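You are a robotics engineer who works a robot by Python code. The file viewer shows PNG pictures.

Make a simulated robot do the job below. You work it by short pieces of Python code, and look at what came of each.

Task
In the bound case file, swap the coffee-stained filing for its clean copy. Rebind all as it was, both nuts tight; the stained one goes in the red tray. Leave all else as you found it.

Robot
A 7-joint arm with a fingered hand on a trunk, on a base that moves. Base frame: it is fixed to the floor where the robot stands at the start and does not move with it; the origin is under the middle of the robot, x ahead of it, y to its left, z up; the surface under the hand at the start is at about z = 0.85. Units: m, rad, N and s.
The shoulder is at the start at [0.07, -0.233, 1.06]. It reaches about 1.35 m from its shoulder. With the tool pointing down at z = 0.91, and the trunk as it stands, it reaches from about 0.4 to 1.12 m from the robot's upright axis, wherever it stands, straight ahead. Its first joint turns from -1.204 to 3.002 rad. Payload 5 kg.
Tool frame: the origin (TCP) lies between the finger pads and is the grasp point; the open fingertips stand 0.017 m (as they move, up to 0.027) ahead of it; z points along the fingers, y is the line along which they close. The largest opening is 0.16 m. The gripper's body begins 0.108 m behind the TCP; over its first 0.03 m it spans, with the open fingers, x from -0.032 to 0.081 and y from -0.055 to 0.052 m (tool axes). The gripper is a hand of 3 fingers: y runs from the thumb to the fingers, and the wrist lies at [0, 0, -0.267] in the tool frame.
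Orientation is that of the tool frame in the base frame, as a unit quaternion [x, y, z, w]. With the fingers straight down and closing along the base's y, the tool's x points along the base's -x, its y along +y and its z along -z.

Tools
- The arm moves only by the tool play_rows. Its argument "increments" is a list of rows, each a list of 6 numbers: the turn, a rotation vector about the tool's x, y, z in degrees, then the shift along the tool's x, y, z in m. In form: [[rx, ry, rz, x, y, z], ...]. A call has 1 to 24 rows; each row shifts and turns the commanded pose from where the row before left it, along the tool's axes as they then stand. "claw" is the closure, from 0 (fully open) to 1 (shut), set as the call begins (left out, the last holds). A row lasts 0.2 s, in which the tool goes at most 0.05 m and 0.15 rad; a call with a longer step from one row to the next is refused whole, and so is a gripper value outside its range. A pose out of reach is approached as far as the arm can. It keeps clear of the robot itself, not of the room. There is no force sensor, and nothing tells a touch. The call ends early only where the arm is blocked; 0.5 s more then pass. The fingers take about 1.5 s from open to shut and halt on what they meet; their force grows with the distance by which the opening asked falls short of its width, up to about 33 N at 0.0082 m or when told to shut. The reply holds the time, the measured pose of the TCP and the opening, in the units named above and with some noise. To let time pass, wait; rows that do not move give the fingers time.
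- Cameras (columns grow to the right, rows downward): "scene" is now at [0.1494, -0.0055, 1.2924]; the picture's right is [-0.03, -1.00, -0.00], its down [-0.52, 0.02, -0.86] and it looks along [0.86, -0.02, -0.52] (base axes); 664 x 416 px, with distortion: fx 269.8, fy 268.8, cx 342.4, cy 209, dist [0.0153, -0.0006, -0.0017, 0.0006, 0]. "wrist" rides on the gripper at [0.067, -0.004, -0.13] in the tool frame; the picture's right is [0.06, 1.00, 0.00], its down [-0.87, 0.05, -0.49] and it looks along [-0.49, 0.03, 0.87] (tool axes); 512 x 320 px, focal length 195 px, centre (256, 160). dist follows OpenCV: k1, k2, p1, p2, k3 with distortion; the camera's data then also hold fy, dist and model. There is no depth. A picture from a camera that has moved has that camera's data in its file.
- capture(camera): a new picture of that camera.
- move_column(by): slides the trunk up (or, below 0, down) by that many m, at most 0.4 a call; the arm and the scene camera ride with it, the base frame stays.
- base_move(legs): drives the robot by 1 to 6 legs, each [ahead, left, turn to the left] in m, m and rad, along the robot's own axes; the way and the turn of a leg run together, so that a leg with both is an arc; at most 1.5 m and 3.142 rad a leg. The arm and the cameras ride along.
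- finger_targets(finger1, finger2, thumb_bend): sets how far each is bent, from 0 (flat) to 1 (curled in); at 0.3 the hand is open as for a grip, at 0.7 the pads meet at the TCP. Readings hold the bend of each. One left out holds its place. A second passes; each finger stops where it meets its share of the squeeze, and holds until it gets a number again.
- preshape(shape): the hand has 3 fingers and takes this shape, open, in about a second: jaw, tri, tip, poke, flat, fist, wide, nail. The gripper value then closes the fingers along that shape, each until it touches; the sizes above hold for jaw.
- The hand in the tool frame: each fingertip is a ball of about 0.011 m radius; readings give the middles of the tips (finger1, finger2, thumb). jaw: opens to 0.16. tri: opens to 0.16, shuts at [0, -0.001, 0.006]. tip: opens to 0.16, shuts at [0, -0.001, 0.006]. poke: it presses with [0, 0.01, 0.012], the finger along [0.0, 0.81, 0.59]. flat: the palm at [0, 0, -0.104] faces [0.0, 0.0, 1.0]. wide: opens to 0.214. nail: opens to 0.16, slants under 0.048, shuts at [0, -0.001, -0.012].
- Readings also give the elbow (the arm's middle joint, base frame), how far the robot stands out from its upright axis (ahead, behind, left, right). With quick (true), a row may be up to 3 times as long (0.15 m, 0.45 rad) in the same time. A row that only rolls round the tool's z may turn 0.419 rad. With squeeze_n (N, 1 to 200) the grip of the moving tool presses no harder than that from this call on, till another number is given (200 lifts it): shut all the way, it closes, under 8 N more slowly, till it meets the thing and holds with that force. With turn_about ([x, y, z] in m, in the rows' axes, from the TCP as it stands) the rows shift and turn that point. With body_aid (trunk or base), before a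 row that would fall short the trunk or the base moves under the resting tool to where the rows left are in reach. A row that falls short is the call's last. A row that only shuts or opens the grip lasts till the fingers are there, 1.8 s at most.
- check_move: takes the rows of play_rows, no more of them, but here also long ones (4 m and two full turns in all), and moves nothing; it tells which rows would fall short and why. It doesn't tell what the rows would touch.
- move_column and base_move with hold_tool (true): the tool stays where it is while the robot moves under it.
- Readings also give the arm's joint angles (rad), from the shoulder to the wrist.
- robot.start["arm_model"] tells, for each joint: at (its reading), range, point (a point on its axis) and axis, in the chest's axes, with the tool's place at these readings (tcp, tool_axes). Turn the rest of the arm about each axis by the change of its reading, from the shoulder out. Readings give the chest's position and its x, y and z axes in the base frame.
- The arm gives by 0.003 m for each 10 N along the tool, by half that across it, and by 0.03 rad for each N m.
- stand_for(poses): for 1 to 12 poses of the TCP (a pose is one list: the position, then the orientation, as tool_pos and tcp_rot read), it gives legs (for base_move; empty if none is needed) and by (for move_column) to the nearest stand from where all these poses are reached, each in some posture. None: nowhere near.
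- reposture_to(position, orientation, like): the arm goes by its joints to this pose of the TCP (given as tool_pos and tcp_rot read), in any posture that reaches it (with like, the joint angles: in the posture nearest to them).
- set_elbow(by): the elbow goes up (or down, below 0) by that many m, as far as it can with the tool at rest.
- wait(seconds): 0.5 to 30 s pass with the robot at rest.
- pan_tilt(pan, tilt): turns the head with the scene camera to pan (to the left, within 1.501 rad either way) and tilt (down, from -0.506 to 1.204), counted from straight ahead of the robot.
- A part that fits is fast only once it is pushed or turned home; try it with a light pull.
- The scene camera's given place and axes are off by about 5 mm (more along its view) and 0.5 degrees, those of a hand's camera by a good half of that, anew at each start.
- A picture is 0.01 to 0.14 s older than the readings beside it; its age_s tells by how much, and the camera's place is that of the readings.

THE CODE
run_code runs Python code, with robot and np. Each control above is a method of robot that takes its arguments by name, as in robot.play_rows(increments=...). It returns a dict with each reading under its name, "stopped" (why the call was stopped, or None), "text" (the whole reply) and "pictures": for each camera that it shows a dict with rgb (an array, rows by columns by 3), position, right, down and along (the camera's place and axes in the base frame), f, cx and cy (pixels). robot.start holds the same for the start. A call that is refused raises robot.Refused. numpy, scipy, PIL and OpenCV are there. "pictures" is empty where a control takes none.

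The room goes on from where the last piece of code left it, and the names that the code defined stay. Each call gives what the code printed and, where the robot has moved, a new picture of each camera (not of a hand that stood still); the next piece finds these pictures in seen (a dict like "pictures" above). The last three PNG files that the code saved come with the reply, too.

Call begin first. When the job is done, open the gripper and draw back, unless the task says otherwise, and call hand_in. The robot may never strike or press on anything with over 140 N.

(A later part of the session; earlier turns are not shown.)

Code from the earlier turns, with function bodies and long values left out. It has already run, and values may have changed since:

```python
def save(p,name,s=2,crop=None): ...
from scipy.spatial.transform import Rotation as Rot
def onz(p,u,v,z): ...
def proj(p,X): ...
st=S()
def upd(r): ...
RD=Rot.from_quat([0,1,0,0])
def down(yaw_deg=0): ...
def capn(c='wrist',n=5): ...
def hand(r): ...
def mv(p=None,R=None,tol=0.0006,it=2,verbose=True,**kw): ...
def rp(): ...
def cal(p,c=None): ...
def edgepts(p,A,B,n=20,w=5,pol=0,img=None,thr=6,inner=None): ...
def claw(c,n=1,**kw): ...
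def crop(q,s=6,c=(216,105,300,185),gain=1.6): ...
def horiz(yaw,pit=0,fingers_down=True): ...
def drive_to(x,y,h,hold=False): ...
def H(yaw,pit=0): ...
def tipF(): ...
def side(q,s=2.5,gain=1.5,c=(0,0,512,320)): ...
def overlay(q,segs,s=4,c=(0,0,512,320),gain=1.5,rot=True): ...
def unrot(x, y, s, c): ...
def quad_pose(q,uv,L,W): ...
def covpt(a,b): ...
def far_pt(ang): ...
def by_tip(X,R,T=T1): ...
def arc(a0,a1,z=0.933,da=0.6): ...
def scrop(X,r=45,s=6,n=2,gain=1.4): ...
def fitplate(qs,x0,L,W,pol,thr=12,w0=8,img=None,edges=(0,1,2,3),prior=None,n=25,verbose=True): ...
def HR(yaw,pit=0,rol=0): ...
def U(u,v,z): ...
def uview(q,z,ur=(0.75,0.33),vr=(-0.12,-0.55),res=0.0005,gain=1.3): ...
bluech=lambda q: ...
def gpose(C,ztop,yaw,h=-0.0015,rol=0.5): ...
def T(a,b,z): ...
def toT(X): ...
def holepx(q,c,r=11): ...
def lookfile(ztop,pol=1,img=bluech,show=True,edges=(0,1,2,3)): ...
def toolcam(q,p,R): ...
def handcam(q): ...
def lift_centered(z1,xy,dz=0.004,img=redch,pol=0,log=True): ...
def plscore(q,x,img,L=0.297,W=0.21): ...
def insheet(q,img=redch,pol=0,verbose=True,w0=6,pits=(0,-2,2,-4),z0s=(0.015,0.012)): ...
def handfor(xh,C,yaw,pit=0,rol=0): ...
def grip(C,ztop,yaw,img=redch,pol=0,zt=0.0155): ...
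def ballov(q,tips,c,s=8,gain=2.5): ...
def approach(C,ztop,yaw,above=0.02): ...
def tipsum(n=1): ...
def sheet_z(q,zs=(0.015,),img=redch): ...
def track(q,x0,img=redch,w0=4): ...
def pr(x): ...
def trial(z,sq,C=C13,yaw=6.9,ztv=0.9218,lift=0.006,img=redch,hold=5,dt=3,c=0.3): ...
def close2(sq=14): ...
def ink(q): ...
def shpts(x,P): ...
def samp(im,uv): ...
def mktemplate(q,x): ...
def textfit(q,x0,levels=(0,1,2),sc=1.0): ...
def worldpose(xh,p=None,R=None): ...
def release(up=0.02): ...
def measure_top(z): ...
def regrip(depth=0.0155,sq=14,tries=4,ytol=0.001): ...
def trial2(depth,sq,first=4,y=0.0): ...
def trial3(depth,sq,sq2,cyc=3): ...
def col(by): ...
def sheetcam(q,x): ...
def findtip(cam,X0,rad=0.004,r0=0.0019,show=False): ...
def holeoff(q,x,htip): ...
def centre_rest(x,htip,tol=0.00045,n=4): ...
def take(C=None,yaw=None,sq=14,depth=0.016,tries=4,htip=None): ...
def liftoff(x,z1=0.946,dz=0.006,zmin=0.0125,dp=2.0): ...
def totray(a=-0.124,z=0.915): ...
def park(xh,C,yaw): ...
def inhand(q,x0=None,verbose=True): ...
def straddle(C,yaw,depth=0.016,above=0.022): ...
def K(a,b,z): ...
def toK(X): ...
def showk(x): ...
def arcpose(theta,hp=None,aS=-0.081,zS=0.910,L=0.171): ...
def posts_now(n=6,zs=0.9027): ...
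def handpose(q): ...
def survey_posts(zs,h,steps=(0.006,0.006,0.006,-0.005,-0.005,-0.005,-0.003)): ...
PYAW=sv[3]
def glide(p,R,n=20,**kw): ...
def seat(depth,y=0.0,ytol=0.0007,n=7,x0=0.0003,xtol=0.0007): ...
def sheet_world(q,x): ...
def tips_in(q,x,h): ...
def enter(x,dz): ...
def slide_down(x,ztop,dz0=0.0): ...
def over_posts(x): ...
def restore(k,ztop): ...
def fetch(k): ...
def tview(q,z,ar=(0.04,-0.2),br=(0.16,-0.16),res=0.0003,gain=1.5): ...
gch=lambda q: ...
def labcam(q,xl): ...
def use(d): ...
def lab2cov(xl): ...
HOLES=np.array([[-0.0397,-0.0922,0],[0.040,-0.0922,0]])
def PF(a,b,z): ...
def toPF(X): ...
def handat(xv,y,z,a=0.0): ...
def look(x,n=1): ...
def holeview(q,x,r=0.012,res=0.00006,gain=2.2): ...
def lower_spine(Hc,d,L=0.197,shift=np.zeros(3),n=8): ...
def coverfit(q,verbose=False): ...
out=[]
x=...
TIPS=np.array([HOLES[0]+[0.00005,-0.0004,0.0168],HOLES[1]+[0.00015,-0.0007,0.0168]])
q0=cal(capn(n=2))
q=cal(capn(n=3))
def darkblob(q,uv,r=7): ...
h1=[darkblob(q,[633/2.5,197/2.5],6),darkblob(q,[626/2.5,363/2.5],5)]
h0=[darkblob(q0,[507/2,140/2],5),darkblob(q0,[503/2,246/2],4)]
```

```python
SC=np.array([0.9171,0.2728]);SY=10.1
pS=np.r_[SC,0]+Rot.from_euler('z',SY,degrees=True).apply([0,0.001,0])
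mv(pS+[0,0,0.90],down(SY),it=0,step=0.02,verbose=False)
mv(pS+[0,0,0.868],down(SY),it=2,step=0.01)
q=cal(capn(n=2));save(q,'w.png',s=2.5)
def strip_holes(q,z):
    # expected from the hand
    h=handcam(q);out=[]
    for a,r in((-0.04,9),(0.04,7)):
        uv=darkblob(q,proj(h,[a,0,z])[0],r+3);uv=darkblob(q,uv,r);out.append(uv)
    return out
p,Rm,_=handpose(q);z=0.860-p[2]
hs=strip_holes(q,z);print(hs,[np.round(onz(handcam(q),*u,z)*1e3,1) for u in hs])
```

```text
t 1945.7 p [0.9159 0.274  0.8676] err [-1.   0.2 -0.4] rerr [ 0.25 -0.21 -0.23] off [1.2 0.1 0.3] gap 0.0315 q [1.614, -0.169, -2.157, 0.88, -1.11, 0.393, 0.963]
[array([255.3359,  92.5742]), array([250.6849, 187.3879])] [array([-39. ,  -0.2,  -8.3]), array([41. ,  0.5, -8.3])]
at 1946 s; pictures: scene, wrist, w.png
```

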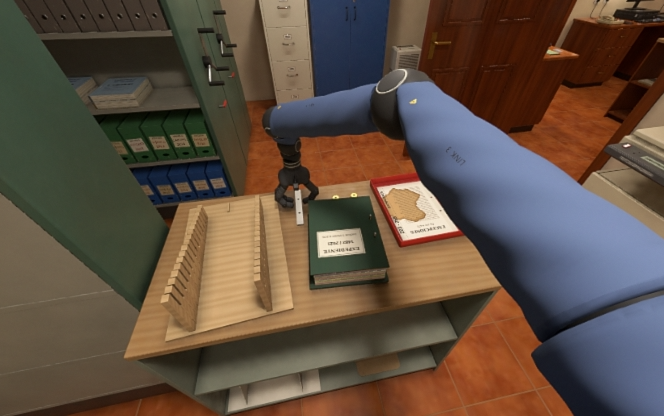

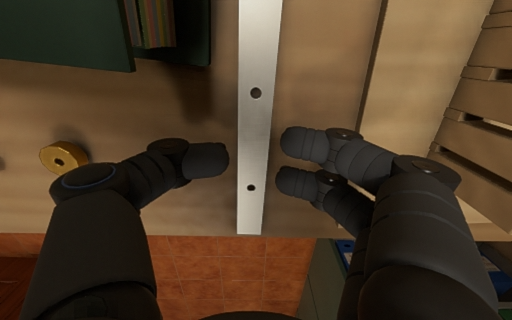

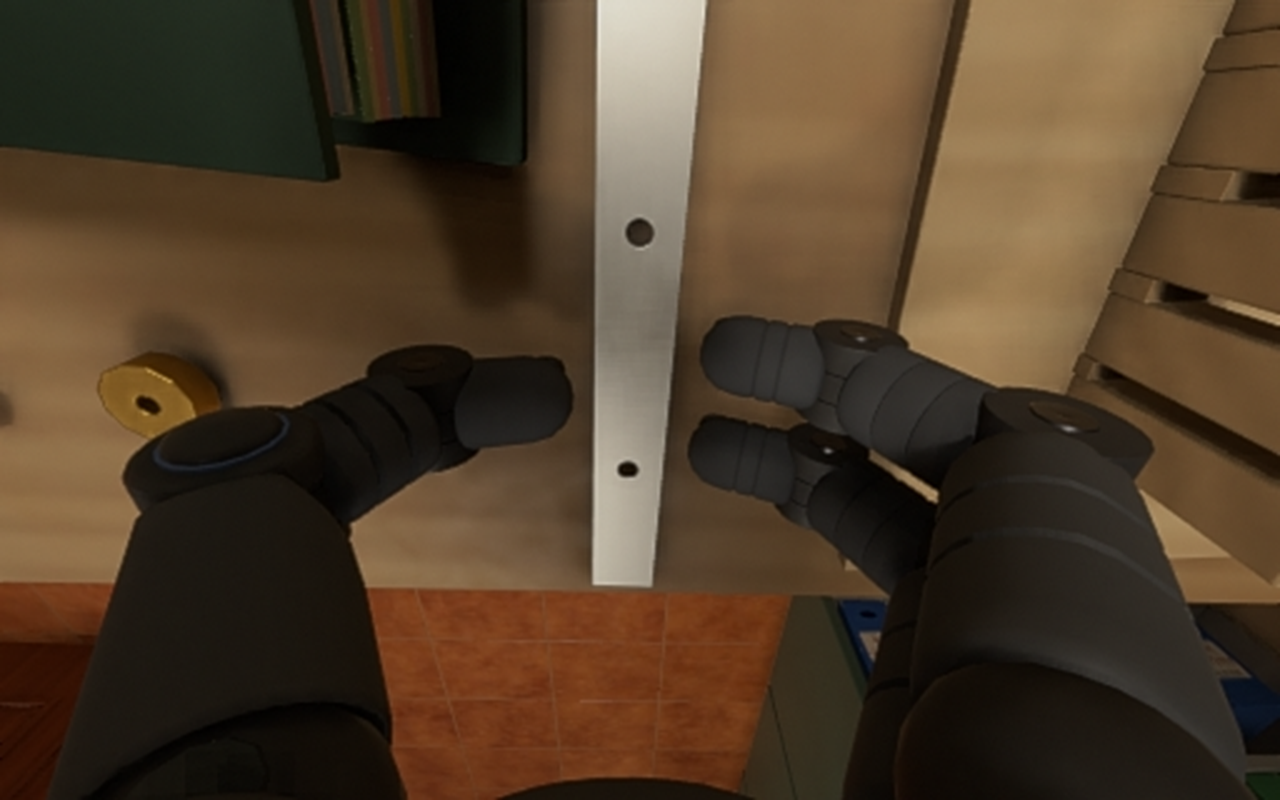

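```python
Rh=st.dR*RD.inv()
mv(st.dp+Rh.apply([0.001,0.001,-0.008]),down(SY+0.4),it=0,step=0.004)
log=[]
for i in range(12):
    col(-0.001);log.append((round(st.dp[2],4),round(st.p[2],4)))
    if st.dp[2]<0.8505 or (st.dp[2]<0.854 and st.p[2]-st.dp[2]>0.0018): break
print(log);hand(st.r)
q=cal(capn(n=2));save(q,'w.png',s=2.5)
p,Rm,_=handpose(q);z=0.860-p[2]
hs=strip_holes(q,z);print(hs,[np.round(onz(handcam(q),*u,z)*1e3,1) for u in hs])
```

```text
t 1946.6 p [0.918  0.2754 0.86  ] err [0.3 0.5 0. ] rerr [ 0.36 -0.2  -0.29] off [1.2 0.1 0.3] gap 0.0315 q [1.602, -0.178, -2.164, 0.86, -1.103, 0.396, 0.948]
[(np.float64(0.859), np.float64(0.8576)), (np.float64(0.858), np.float64(0.8577)), (np.float64(0.857), np.float64(0.8573)), (np.float64(0.856), np.float64(0.8558)), (np.float64(0.855), np.float64(0.8555)), (np.float64(0.854), np.float64(0.8543)), (np.float64(0.853), np.float64(0.8525)), (np.float64(0.852), np.float64(0.851)), (np.float64(0.851), np.float64(0.8509)), (np.float64(0.85), np.float64(0.8505))]
nail 0.0315 [0.67, 0.67, 0.52] [[0.0144, 0.026, -0.0121], [-0.0156, 0.0259, -0.0121], [0.0004, -0.0283, -0.0127]]
[array([254.1798,  96.8559]), array([248.4787, 200.7666])] [array([-39.9,  -0.8,  10.3]), array([40. , -0.8, 10.3])]
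at 1952 s; pictures: scene, wrist, w.png
```

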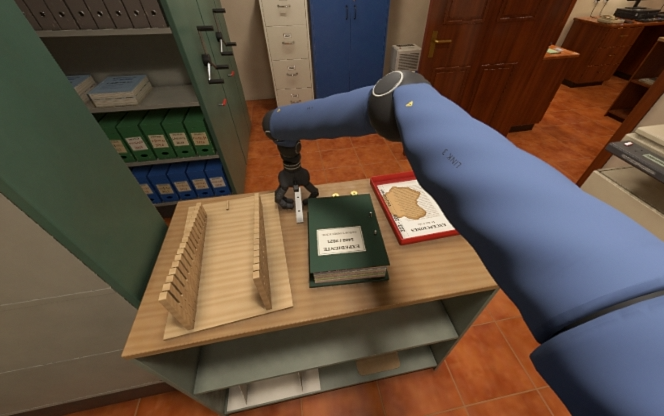

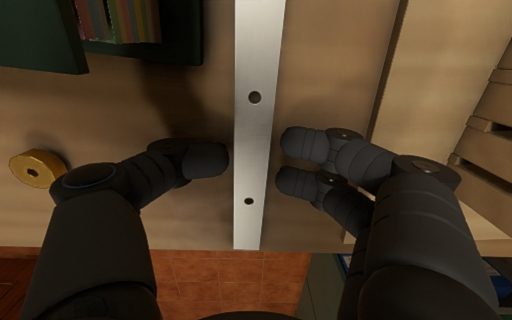

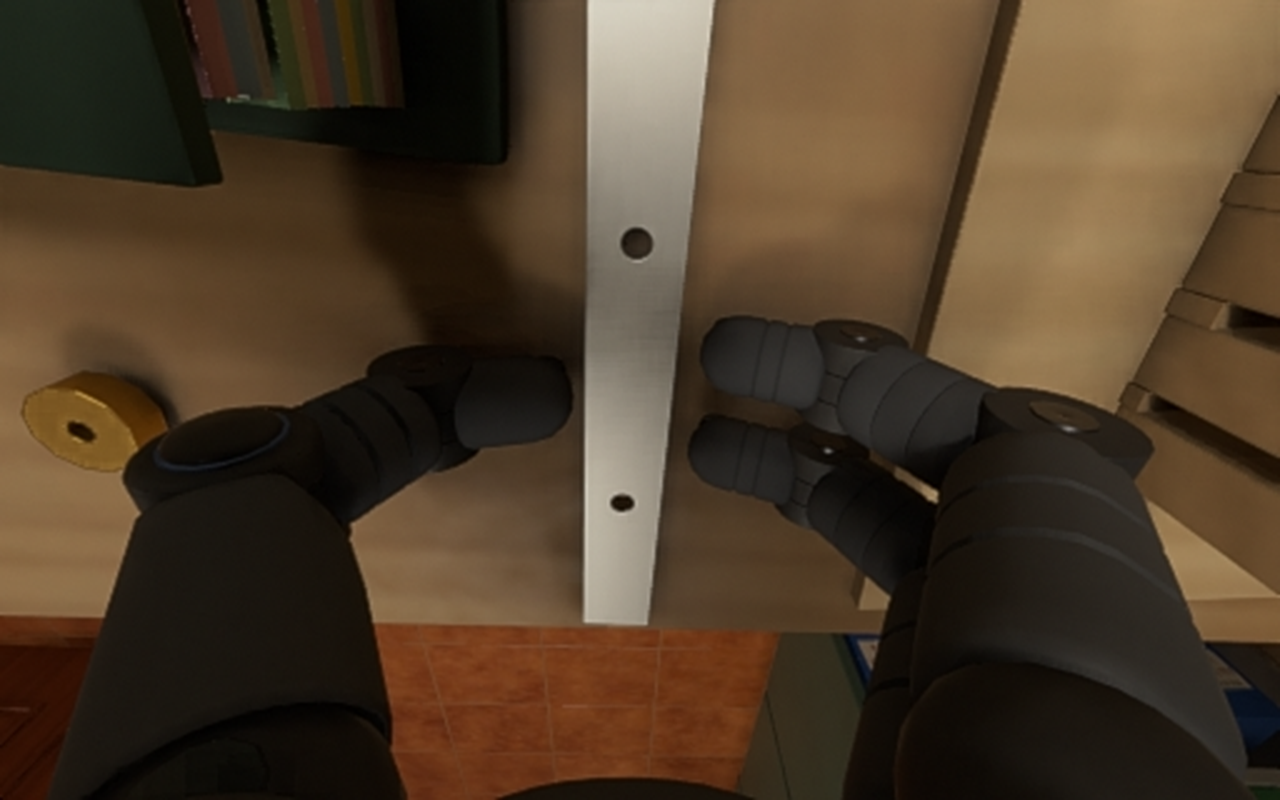

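```python
for i in range(3):
    col(-0.0008);q=cal(capn(n=3));hs=strip_holes(q,0.0105);print(round(st.dp[2],4),round(st.p[2],4),np.round(hs,2).tolist(),st.r['fingertips'])
    if i==0: v0=200.77
    if hs[1][1]-v0<0.3: break
    v0=hs[1][1]
```

```text
0.8492 0.8507 [[253.12, 95.72], [247.67, 199.99]] [[0.0144, 0.026, -0.0121], [-0.0156, 0.0259, -0.0121], [0.0004, -0.0283, -0.0127]]
at 1953 s; pictures: scene, wrist
```

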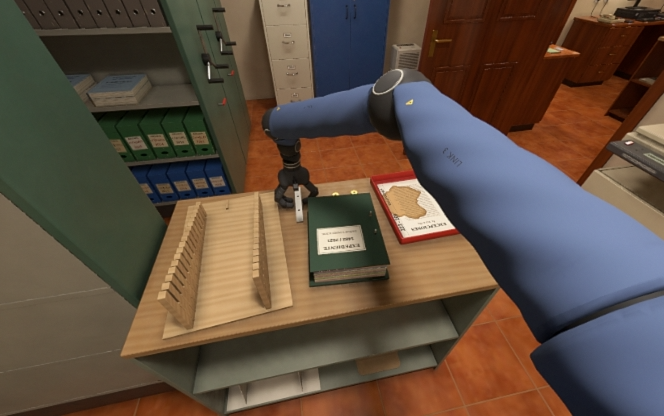

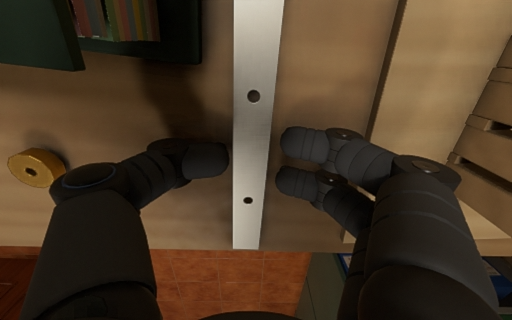

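```python
col(0.0004)
qS0=cal(capn(n=3))
claw(1.0,n=2,squeeze_n=6);qS1=cal(capn(n=3))
claw(1.0,n=2,squeeze_n=18);qS2=cal(capn(n=3));print(st.p)
col(0.003);col(0.004);hand(st.r);qS3=cal(capn(n=3))
c=(196,60,316,270)
save(np.hstack([crop(k,s=4,c=c,gain=1.3) for k in(qS0,qS1,qS2,qS3)]),'w.png',s=1)
```

```text
nail 0.0193 [0.71, 0.71, 0.55] [[0.0151, 0.0197, -0.012], [-0.0152, 0.0191, -0.0121], [0.0004, -0.0229, -0.0154]]
nail 0.0189 [0.71, 0.71, 0.55] [[0.0142, 0.0182, -0.0117], [-0.0155, 0.0186, -0.012], [0.0008, -0.0231, -0.0127]]
[0.9184 0.2756 0.8508]
nail 0.0137 [0.72, 0.72, 0.56] [[0.0152, 0.0175, -0.0105], [-0.0149, 0.0168, -0.0116], [0.0004, -0.0222, -0.0114]]
at 1957 s; pictures: scene, wrist, w.png
```

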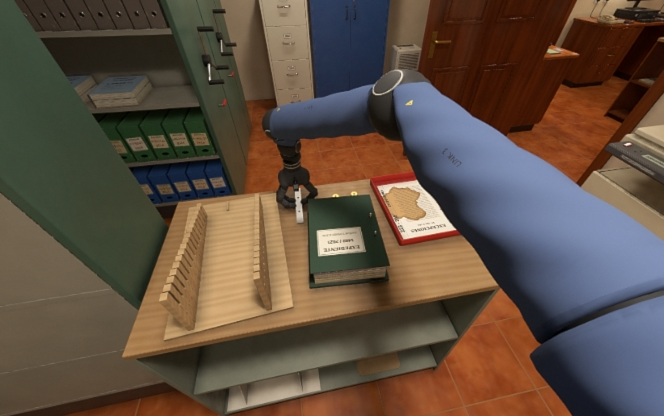

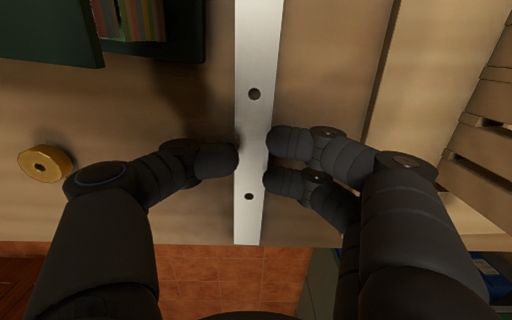

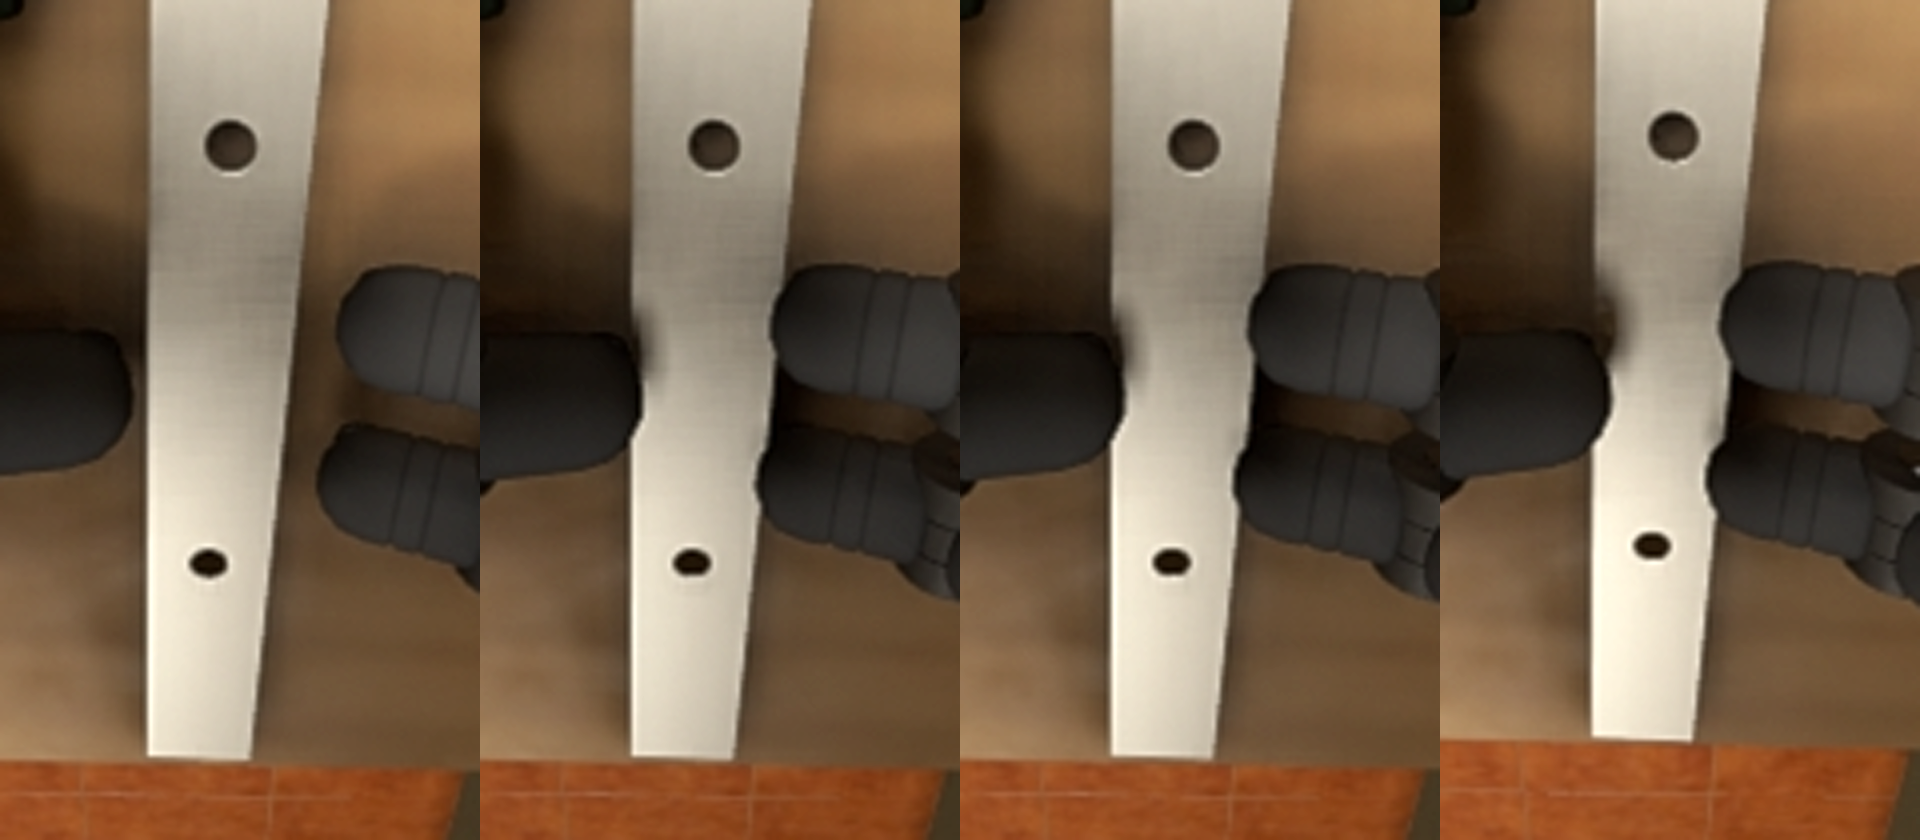

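```python
def strip_pose(q,z0=0.008):
    h=handcam(q);hs=strip_holes(q,z0)
    def f(z): A,B=[onz(h,*u,z) for u in hs];return np.linalg.norm(A-B)-0.0799
    from scipy.optimize import brentq
    z=brentq(f,-0.05,0.04);A,B=[onz(h,*u,z) for u in hs];return np.round(A*1e3,1),np.round(B*1e3,1)
for k in(qS0,qS1,qS2,qS3): print(strip_pose(k),np.round(handpose(k)[0],4) if k is qS3 else '')
print(st.p,st.dp)
save(np.hstack([crop(k,s=9,c=(206,115,306,205),gain=2.5) for k in(qS2,qS3)]),'w.png',s=1)
```

```text
(array([-40.4,  -1.5,  10.5]), array([39.5, -1.4, 10.5])) 
(array([-40.4,  -1. ,  10.3]), array([39.5, -0.8, 10.3])) 
(array([-40.4,  -1.1,  10.1]), array([39.5, -0.8, 10.1])) 
(array([-40.9,  -1.2,   5.8]), array([39. , -1. ,  5.8])) [0.9187 0.2753 0.8553]
[0.9187 0.2753 0.8548] [0.9177 0.2749 0.8566]
at 1957 s; pictures: w.png
```

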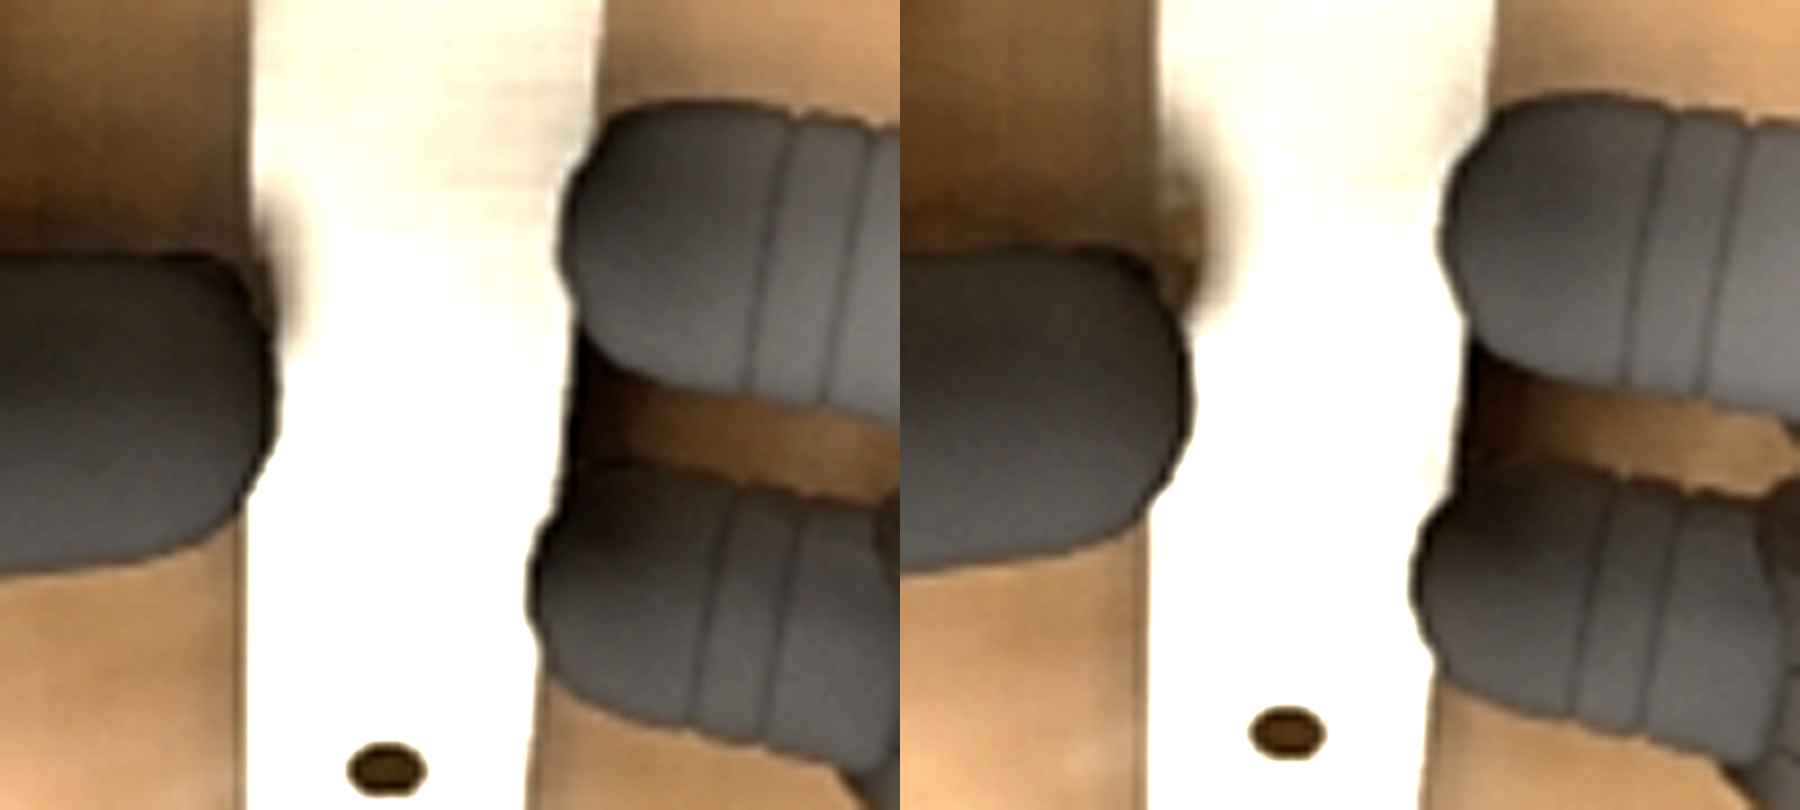

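```python
ims=[]
for i in range(2):
    col(0.0015);hand(st.r);k=cal(capn(n=3));print(strip_pose(k,0.005),np.round(handpose(k)[0],4));ims.append(k)
save(np.hstack([crop(k,s=4,c=c,gain=1.3) for k in[qS3]+ims]),'w.png',s=1)
```

```text
nail 0.013 [0.72, 0.72, 0.56] [[0.0152, 0.0175, -0.0105], [-0.0149, 0.0168, -0.0116], [0.0004, -0.0222, -0.0114]]
(array([-40.9,  -1.3,   5.7]), array([39. , -1.1,  5.7])) [0.9177 0.2754 0.857 ]
nail 0.013 [0.72, 0.72, 0.56] [[0.0152, 0.0175, -0.0105], [-0.0149, 0.0168, -0.0116], [0.0004, -0.0222, -0.0114]]
(array([-40.9,  -1.3,   5.7]), array([39. , -1.1,  5.7])) [0.9169 0.2755 0.859 ]
at 1959 s; pictures: scene, wrist, w.png
```

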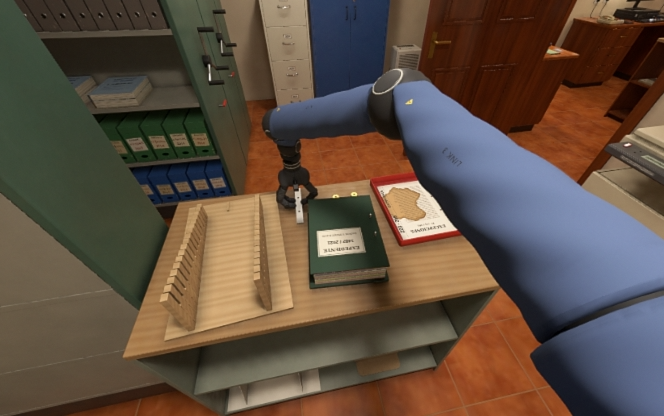

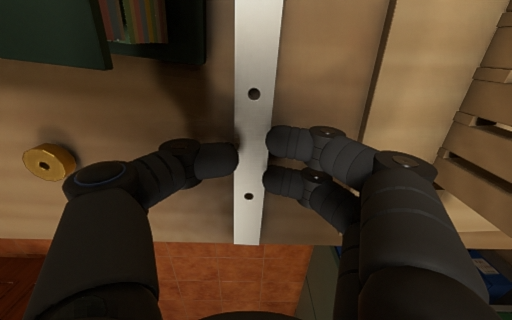

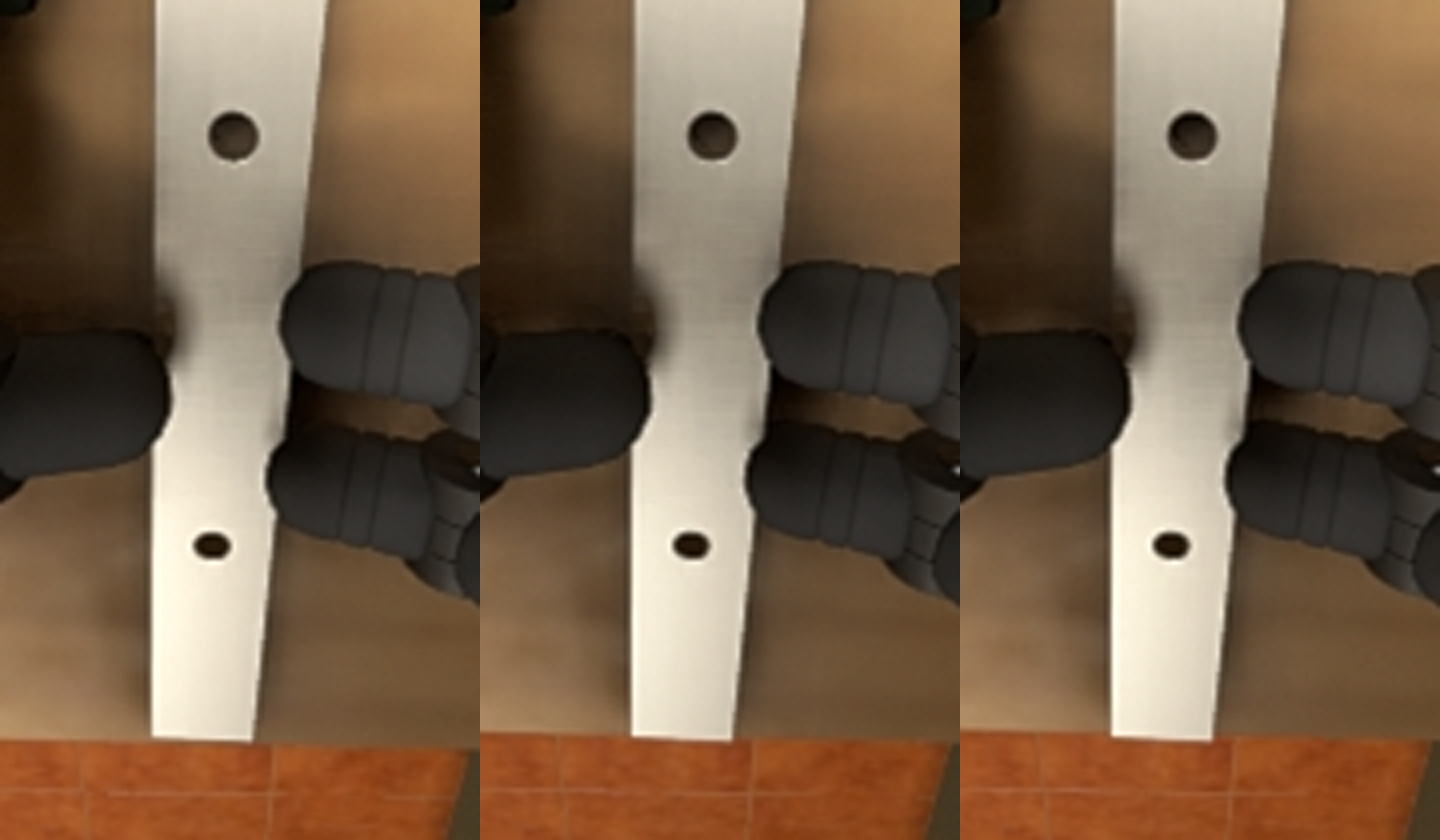

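```python
upd(robot.wait(seconds=4))
k=cal(capn(n=2));print(strip_pose(k,0.005))
p0=st.dp.copy()
for d in([0,0.006,0.002],[0.004,-0.006,0],[-0.004,0.004,0.004],[0,0,0]): mv(p0+d,it=0,step=0.012,verbose=False)
upd(robot.wait(seconds=3))
k=cal(capn(n=3));print(strip_pose(k,0.005));hand(st.r)
def strip_roll(q,A,B):
    h=handcam(q);A=np.array(A)/1e3;B=np.array(B)/1e3;e1=(B-A)/np.linalg.norm(B-A);M=(A+B)/2;e2=np.cross([0,0,1],e1)
    E=M+e1*0.1;pts=edgepts(h,E-e2*0.011,E+e2*0.011,n=15,w=4,pol=1,inner=M,thr=6)
    P=np.array([onz(h,*u,M[2]) for u in pts]);a=(P-M)@e1;b=(P-M)@e2;k=np.polyfit(b,a,1)
    d=E-h['position'];return round(k[1]*1e3,1),round(np.degrees(np.arctan(k[0]*(-d[2])/d[0])),1),len(pts)
for kk in(qS0,qS1,qS3,k): print(strip_roll(kk,*strip_pose(kk)))
```

```text
(array([-40.9,  -1.3,   5.7]), array([39. , -1.1,  5.7]))
(array([-40.9,  -1.3,   5.7]), array([39. , -1. ,  5.7]))
nail 0.013 [0.72, 0.72, 0.56] [[0.0152, 0.0175, -0.0105], [-0.0149, 0.0168, -0.0116], [0.0004, -0.0222, -0.0114]]
(np.float64(99.6), np.float64(1.0), 15)
(np.float64(99.6), np.float64(0.8), 15)
(np.float64(99.4), np.float64(-0.2), 15)
(np.float64(99.4), np.float64(0.8), 15)
at 1969 s; pictures: scene, wrist
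```

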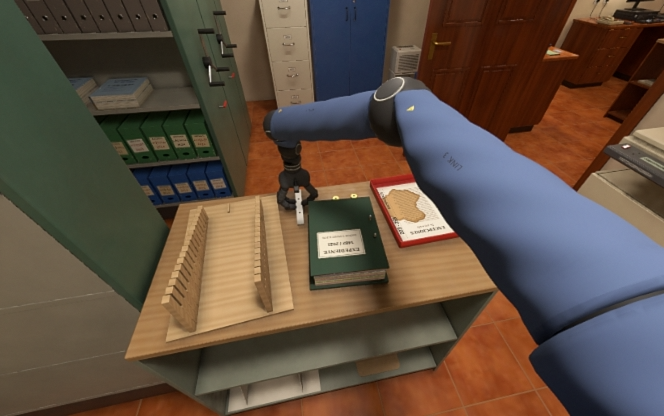

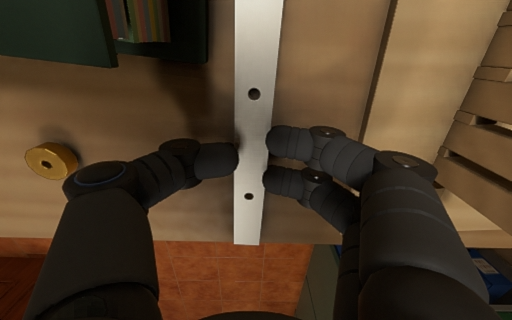

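```python
SH=np.array([[-0.0409,-0.0013,0.0057],[0.0390,-0.0010,0.0057]])
glide([st.dp[0],st.dp[1],0.985],st.dR,n=20)
k=cal(capn(n=1));print(strip_pose(k,0.005))
glide(PF(0.0006,0.0012,0.985),down(PYAW-0.2),n=24)
mv(PF(0.0006,0.0012,0.970),it=1,step=0.005)
def strip_err(verbose=True):
    q=cal(capn(n=2));x,c=coverfit(q);T=shpts(x,TIPS)
    e=T-SH;Rh=(Rot.from_rotvec(x[3:])).as_euler('ZYX',degrees=True)
    # slide the tips along the post axis to the strip's mid-plane
    ax=Rot.from_rotvec(x[3:]).apply([0,0,1]);lam=((SH[:,2]-0.007)-T[:,2])/ax[2];e2=T+lam[:,None]*ax-SH
    if verbose: print('corr %.2f'%c,'tips-holes',np.round(e2[:,:2]*1e3,1).tolist(),'gap under strip',np.round(lam*1e3,1),'cover ypr',np.round(Rh,2))
    return q,e2[:,:2],lam
q,e,lam=strip_err();save(q,'w.png',s=2.5)
```

```text
(array([-40.2,  -1.2,   4.9]), array([39.7, -1.1,  4.9]))
t 1980.3 p [0.7384 0.0022 0.9694] err [-0.4 -2.9 -0.6] rerr [ 0.    0.   -0.21] off [ 1.8 -1.8  0.2] gap 0.0118 q [1.806, 0.464, -2.032, 1.82, -1.18, 0.113, 1.218]
corr 0.98 tips-holes [[-0.5, 1.8], [-0.6, 2.0]] gap under strip [17.6 17.5] cover ypr [ 0.59 -0.04 -0.09]
at 1980 s; pictures: scene, wrist, w.png
```

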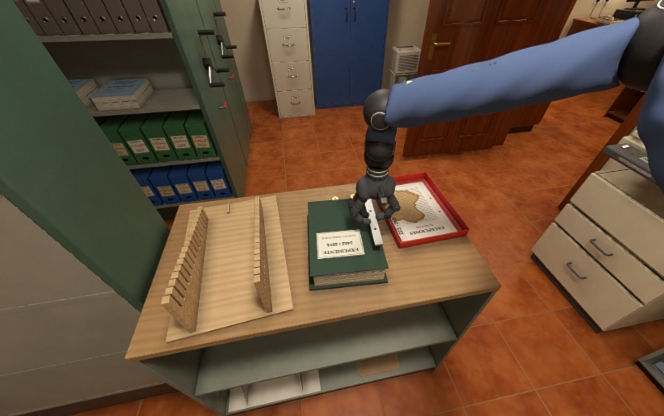

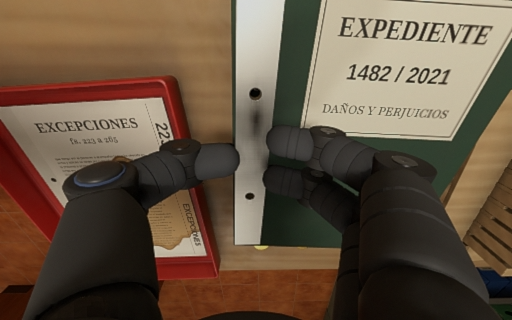

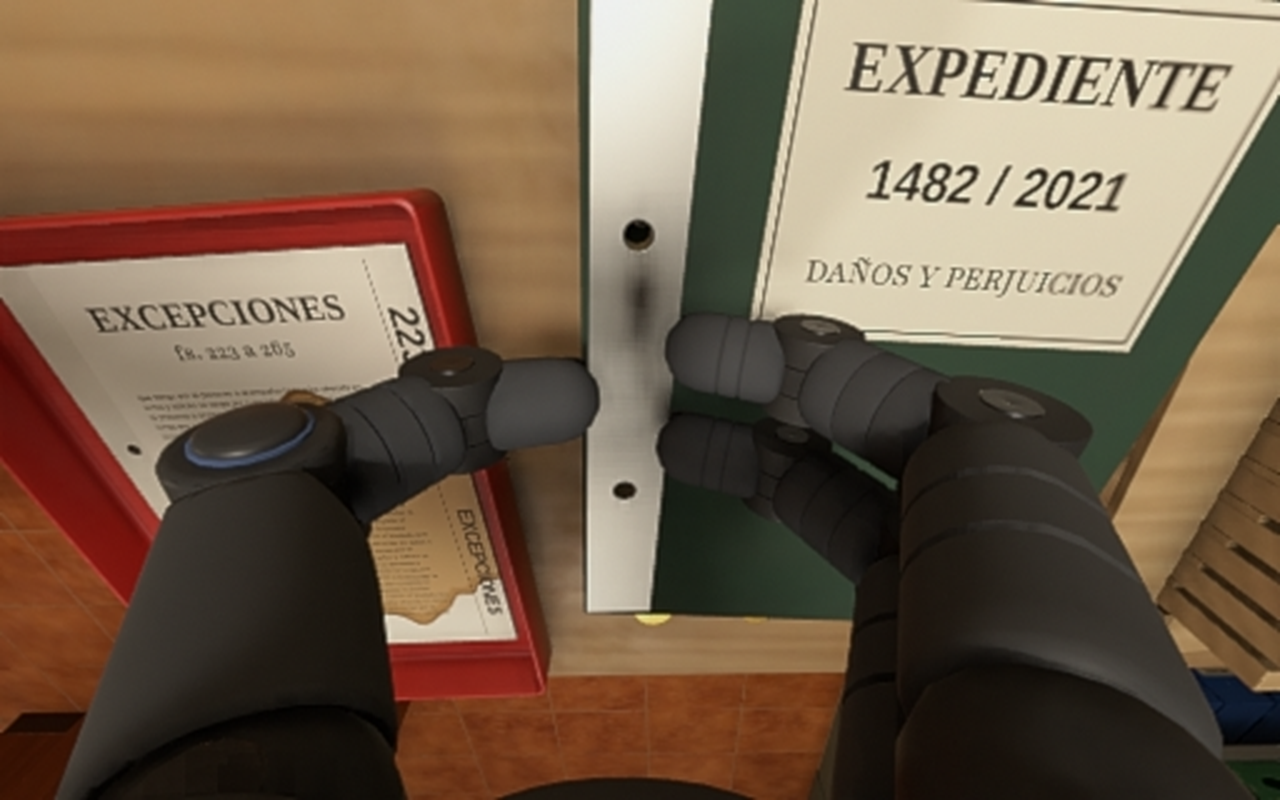

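```python
print(strip_pose(q,0.005),strip_roll(q,*strip_pose(q,0.005)));hand(st.r)
SH=np.array(strip_pose(q,0.005))/1e3
def strip_align(tol=0.0004,n=5):
    for i in range(n):
        q,e,lam=strip_err();m=e.mean(0);dy=(e[1,1]-e[0,1])/0.08
        if np.linalg.norm(m)<tol and abs(dy)*0.04<tol: break
        if i<n-1:
            Rh=st.dR*RD.inv();mv(st.dp+Rh.apply([m[0]*0.8,m[1]*0.8,0]),Rot.from_euler('z',dy*0.7)*st.dR,it=0,step=0.004,verbose=False)
    return q,e,lam
col(-0.008);col(-0.005)
q,e,lam=strip_align()
print(strip_pose(q,0.005))
save(crop(q,s=8,c=(206,65,306,215),gain=1.2),'w.png',s=1)
```

```text
(array([-40.9,  -0.5,   5.4]), array([39. , -0.3,  5.4])) (np.float64(99.1), np.float64(-4.9), 15)
nail 0.0118 [0.71, 0.71, 0.56] [[0.015, 0.0171, -0.0094], [-0.0146, 0.0168, -0.0103], [0.0006, -0.0205, -0.0131]]
corr 0.98 tips-holes [[-1.0, 0.6], [-1.1, 0.9]] gap under strip [5. 5.] cover ypr [ 0.61 -0.02 -0.09]
corr 0.97 tips-holes [[0.3, 0.5], [0.2, 0.4]] gap under strip [3.8 3.8] cover ypr [ 0.23 -0.07 -0.16]
corr 0.97 tips-holes [[0.3, 0.6], [0.3, 0.3]] gap under strip [3.8 3.7] cover ypr [ 0.1  -0.07 -0.22]
corr 0.97 tips-holes [[0.1, -0.7], [0.0, -0.6]] gap under strip [4.4 4.3] cover ypr [ 0.45 -0.11 -0.22]
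corr 0.97 tips-holes [[0.1, -0.7], [0.0, -0.4]] gap under strip [4.3 4.1] cover ypr [ 0.6  -0.14 -0.25]
(array([-40.3,  -1.1,   4.3]), array([39.6, -1. ,  4.3]))
at 1983 s; pictures: scene, wrist, w.png
```

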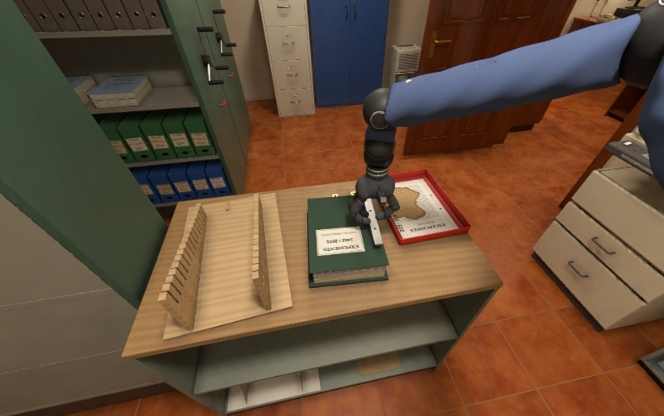

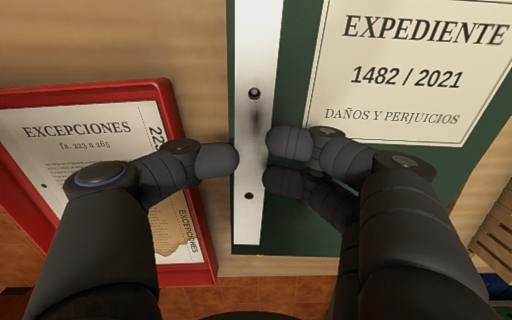

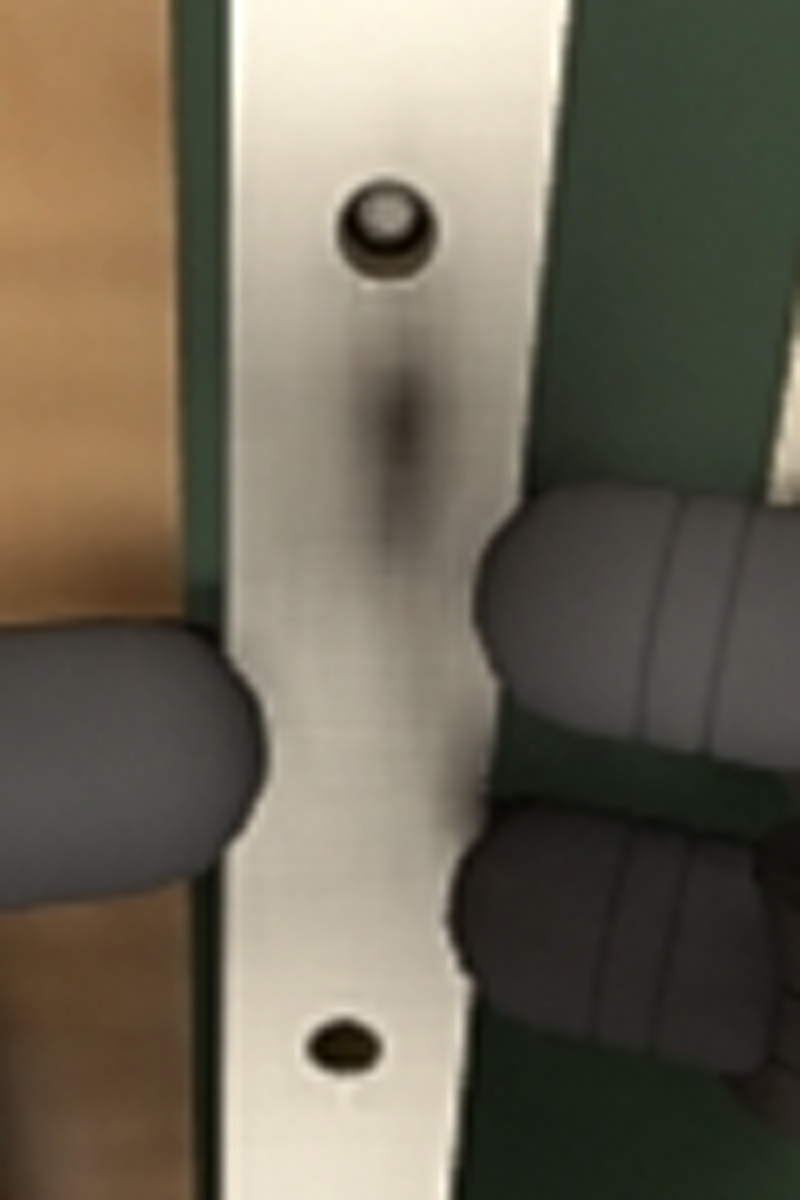

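```python
print(strip_roll(q,*strip_pose(q,0.005)));hand(st.r)
SH=np.array([[-0.0407,-0.0009,0.005],[0.0392,-0.0008,0.005]])
ims=[]
for by in(-0.003,-0.003,-0.003,-0.004):
    col(by);q,e,lam=strip_err();ims.append(crop(q,s=5,c=(216,65,296,255),gain=1.2));print(np.round((st.p-st.dp)*1e3,1),st.r['finger_gap'])
save(np.hstack(ims),'w.png',s=1)
```

```text
(np.float64(100.1), np.float64(-0.5), 15)
nail 0.0116 [0.72, 0.72, 0.56] [[0.0156, 0.0178, -0.0111], [-0.0155, 0.0163, -0.0109], [-0.0002, -0.0214, -0.0118]]
corr 0.97 tips-holes [[0.1, 0.3], [-0.0, 0.7]] gap under strip [ 0.  -0.2] cover ypr [ 0.61 -0.14 -0.38]
[-0.5 -1.9 -1.4] 0.0116
corr 0.97 tips-holes [[-0.1, 0.0], [-0.2, 0.4]] gap under strip [-1.5 -1.7] cover ypr [ 0.57 -0.11 -0.29]
[ 0.2 -1.1  1.1] 0.0116
corr 0.97 tips-holes [[-0.2, 0.0], [-0.3, 0.4]] gap under strip [-4.7 -4.9] cover ypr [ 0.59 -0.14 -0.3 ]
[-0.3 -1.9  1. ] 0.0116
corr 0.97 tips-holes [[-0.4, 0.1], [-0.5, 0.5]] gap under strip [-8.6 -8.7] cover ypr [ 0.58 -0.1  -0.39]
[ 0.8 -1.2  1. ] 0.0116
at 1986 s; pictures: scene, wrist, w.png
```

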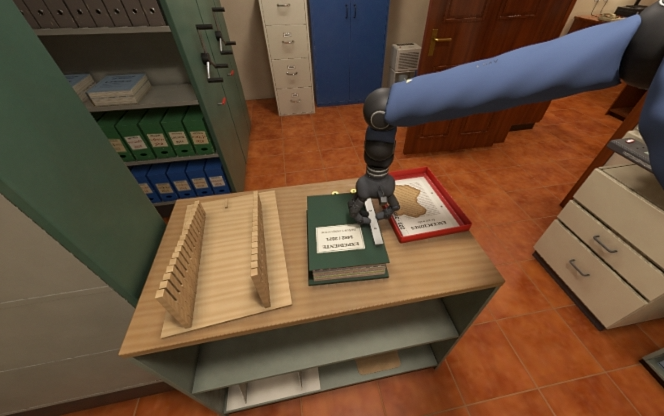

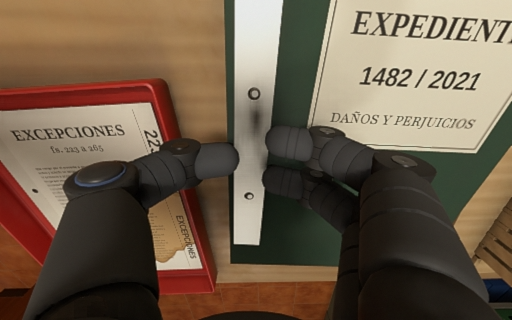

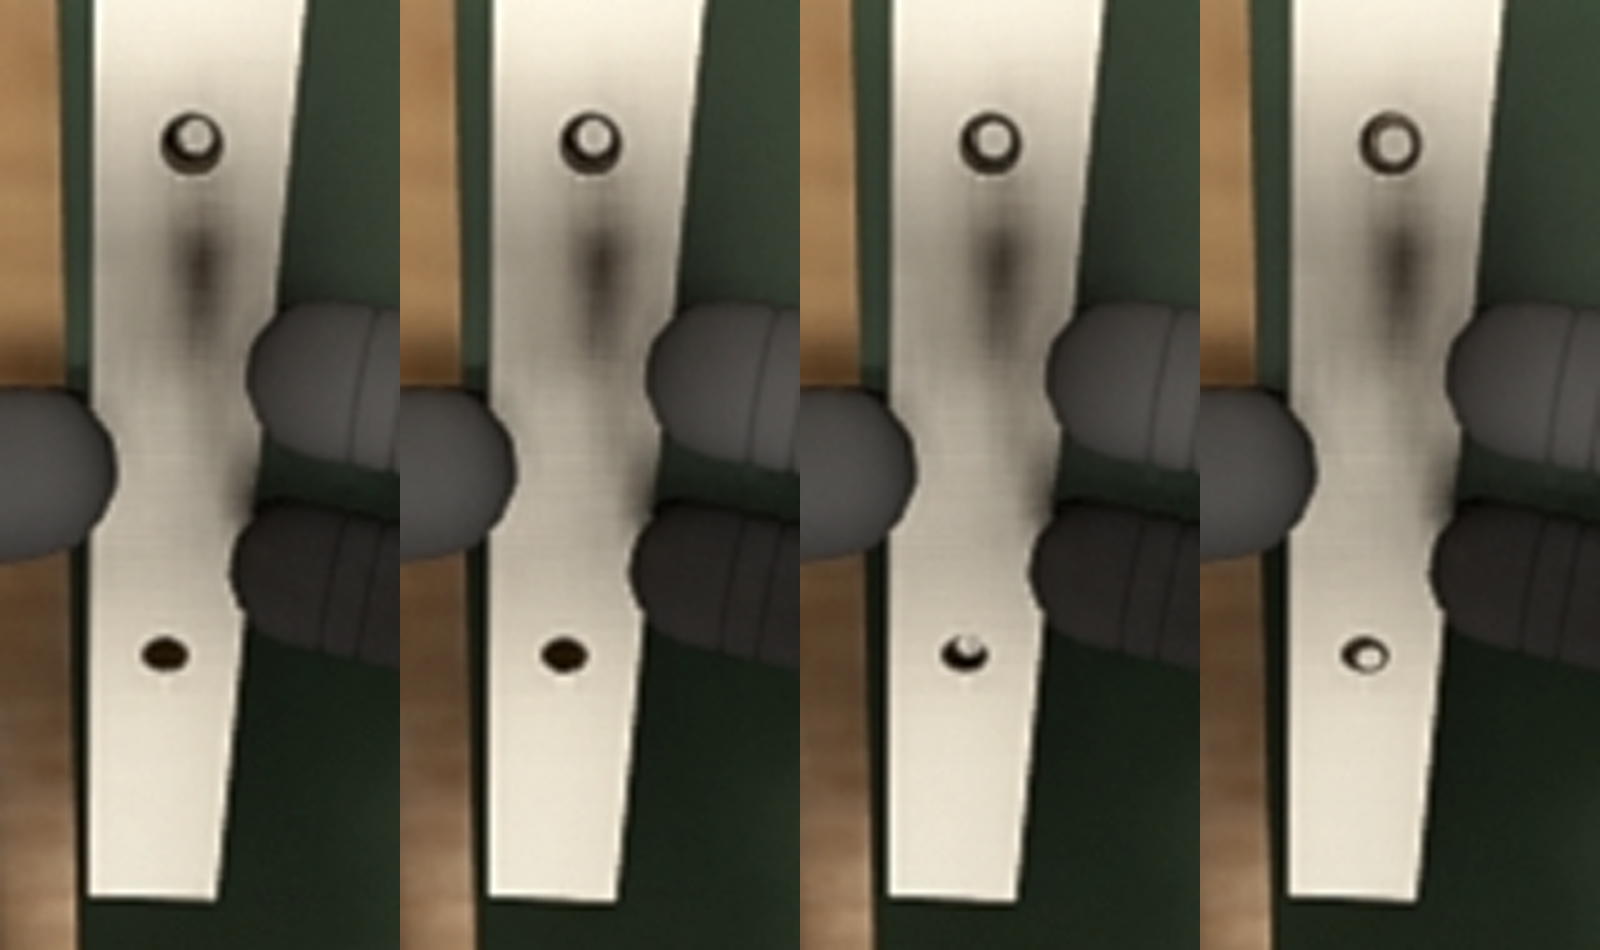

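```python
for by in(-0.004,-0.003,-0.0015):
    col(by);q,e,lam=strip_err();print(np.round(st.p,4),st.r['finger_gap'])
claw(0.8,n=2)
q,e,lam=strip_err()
col(0.006);col(0.012);col(0.02)
q=cal(capn(n=3));save(q,'w.png',s=2.5)
save(scrop(PF(0,0.05,0.93),r=55,s=7),'s.png',s=1)
```

```text
corr 0.97 tips-holes [[-0.4, -0.0], [-0.5, 0.4]] gap under strip [-12.5 -12.5] cover ypr [ 0.57 -0.06 -0.32]
[0.739  0.006  0.9407] 0.0116
corr 0.97 tips-holes [[-0.0, 0.1], [-0.1, 0.4]] gap under strip [-15.9 -16.2] cover ypr [ 0.5  -0.18 -0.44]
[0.739  0.0034 0.9374] 0.0117
corr 0.97 tips-holes [[0.0, 0.1], [-0.1, 0.3]] gap under strip [-16.  -16.2] cover ypr [ 0.46 -0.16 -0.41]
[0.739  0.0034 0.9372] 0.0117
nail 0.0296 [0.67, 0.67, 0.52] [[0.015, 0.0261, -0.0117], [-0.0151, 0.0259, -0.0122], [0.0002, -0.0275, -0.0135]]
corr 0.96 tips-holes [[-0.0, 0.3], [-0.1, 0.7]] gap under strip [-17.9 -18. ] cover ypr [ 0.56 -0.04 -0.47]
at 1992 s; pictures: scene, wrist, w.png, s.png
```

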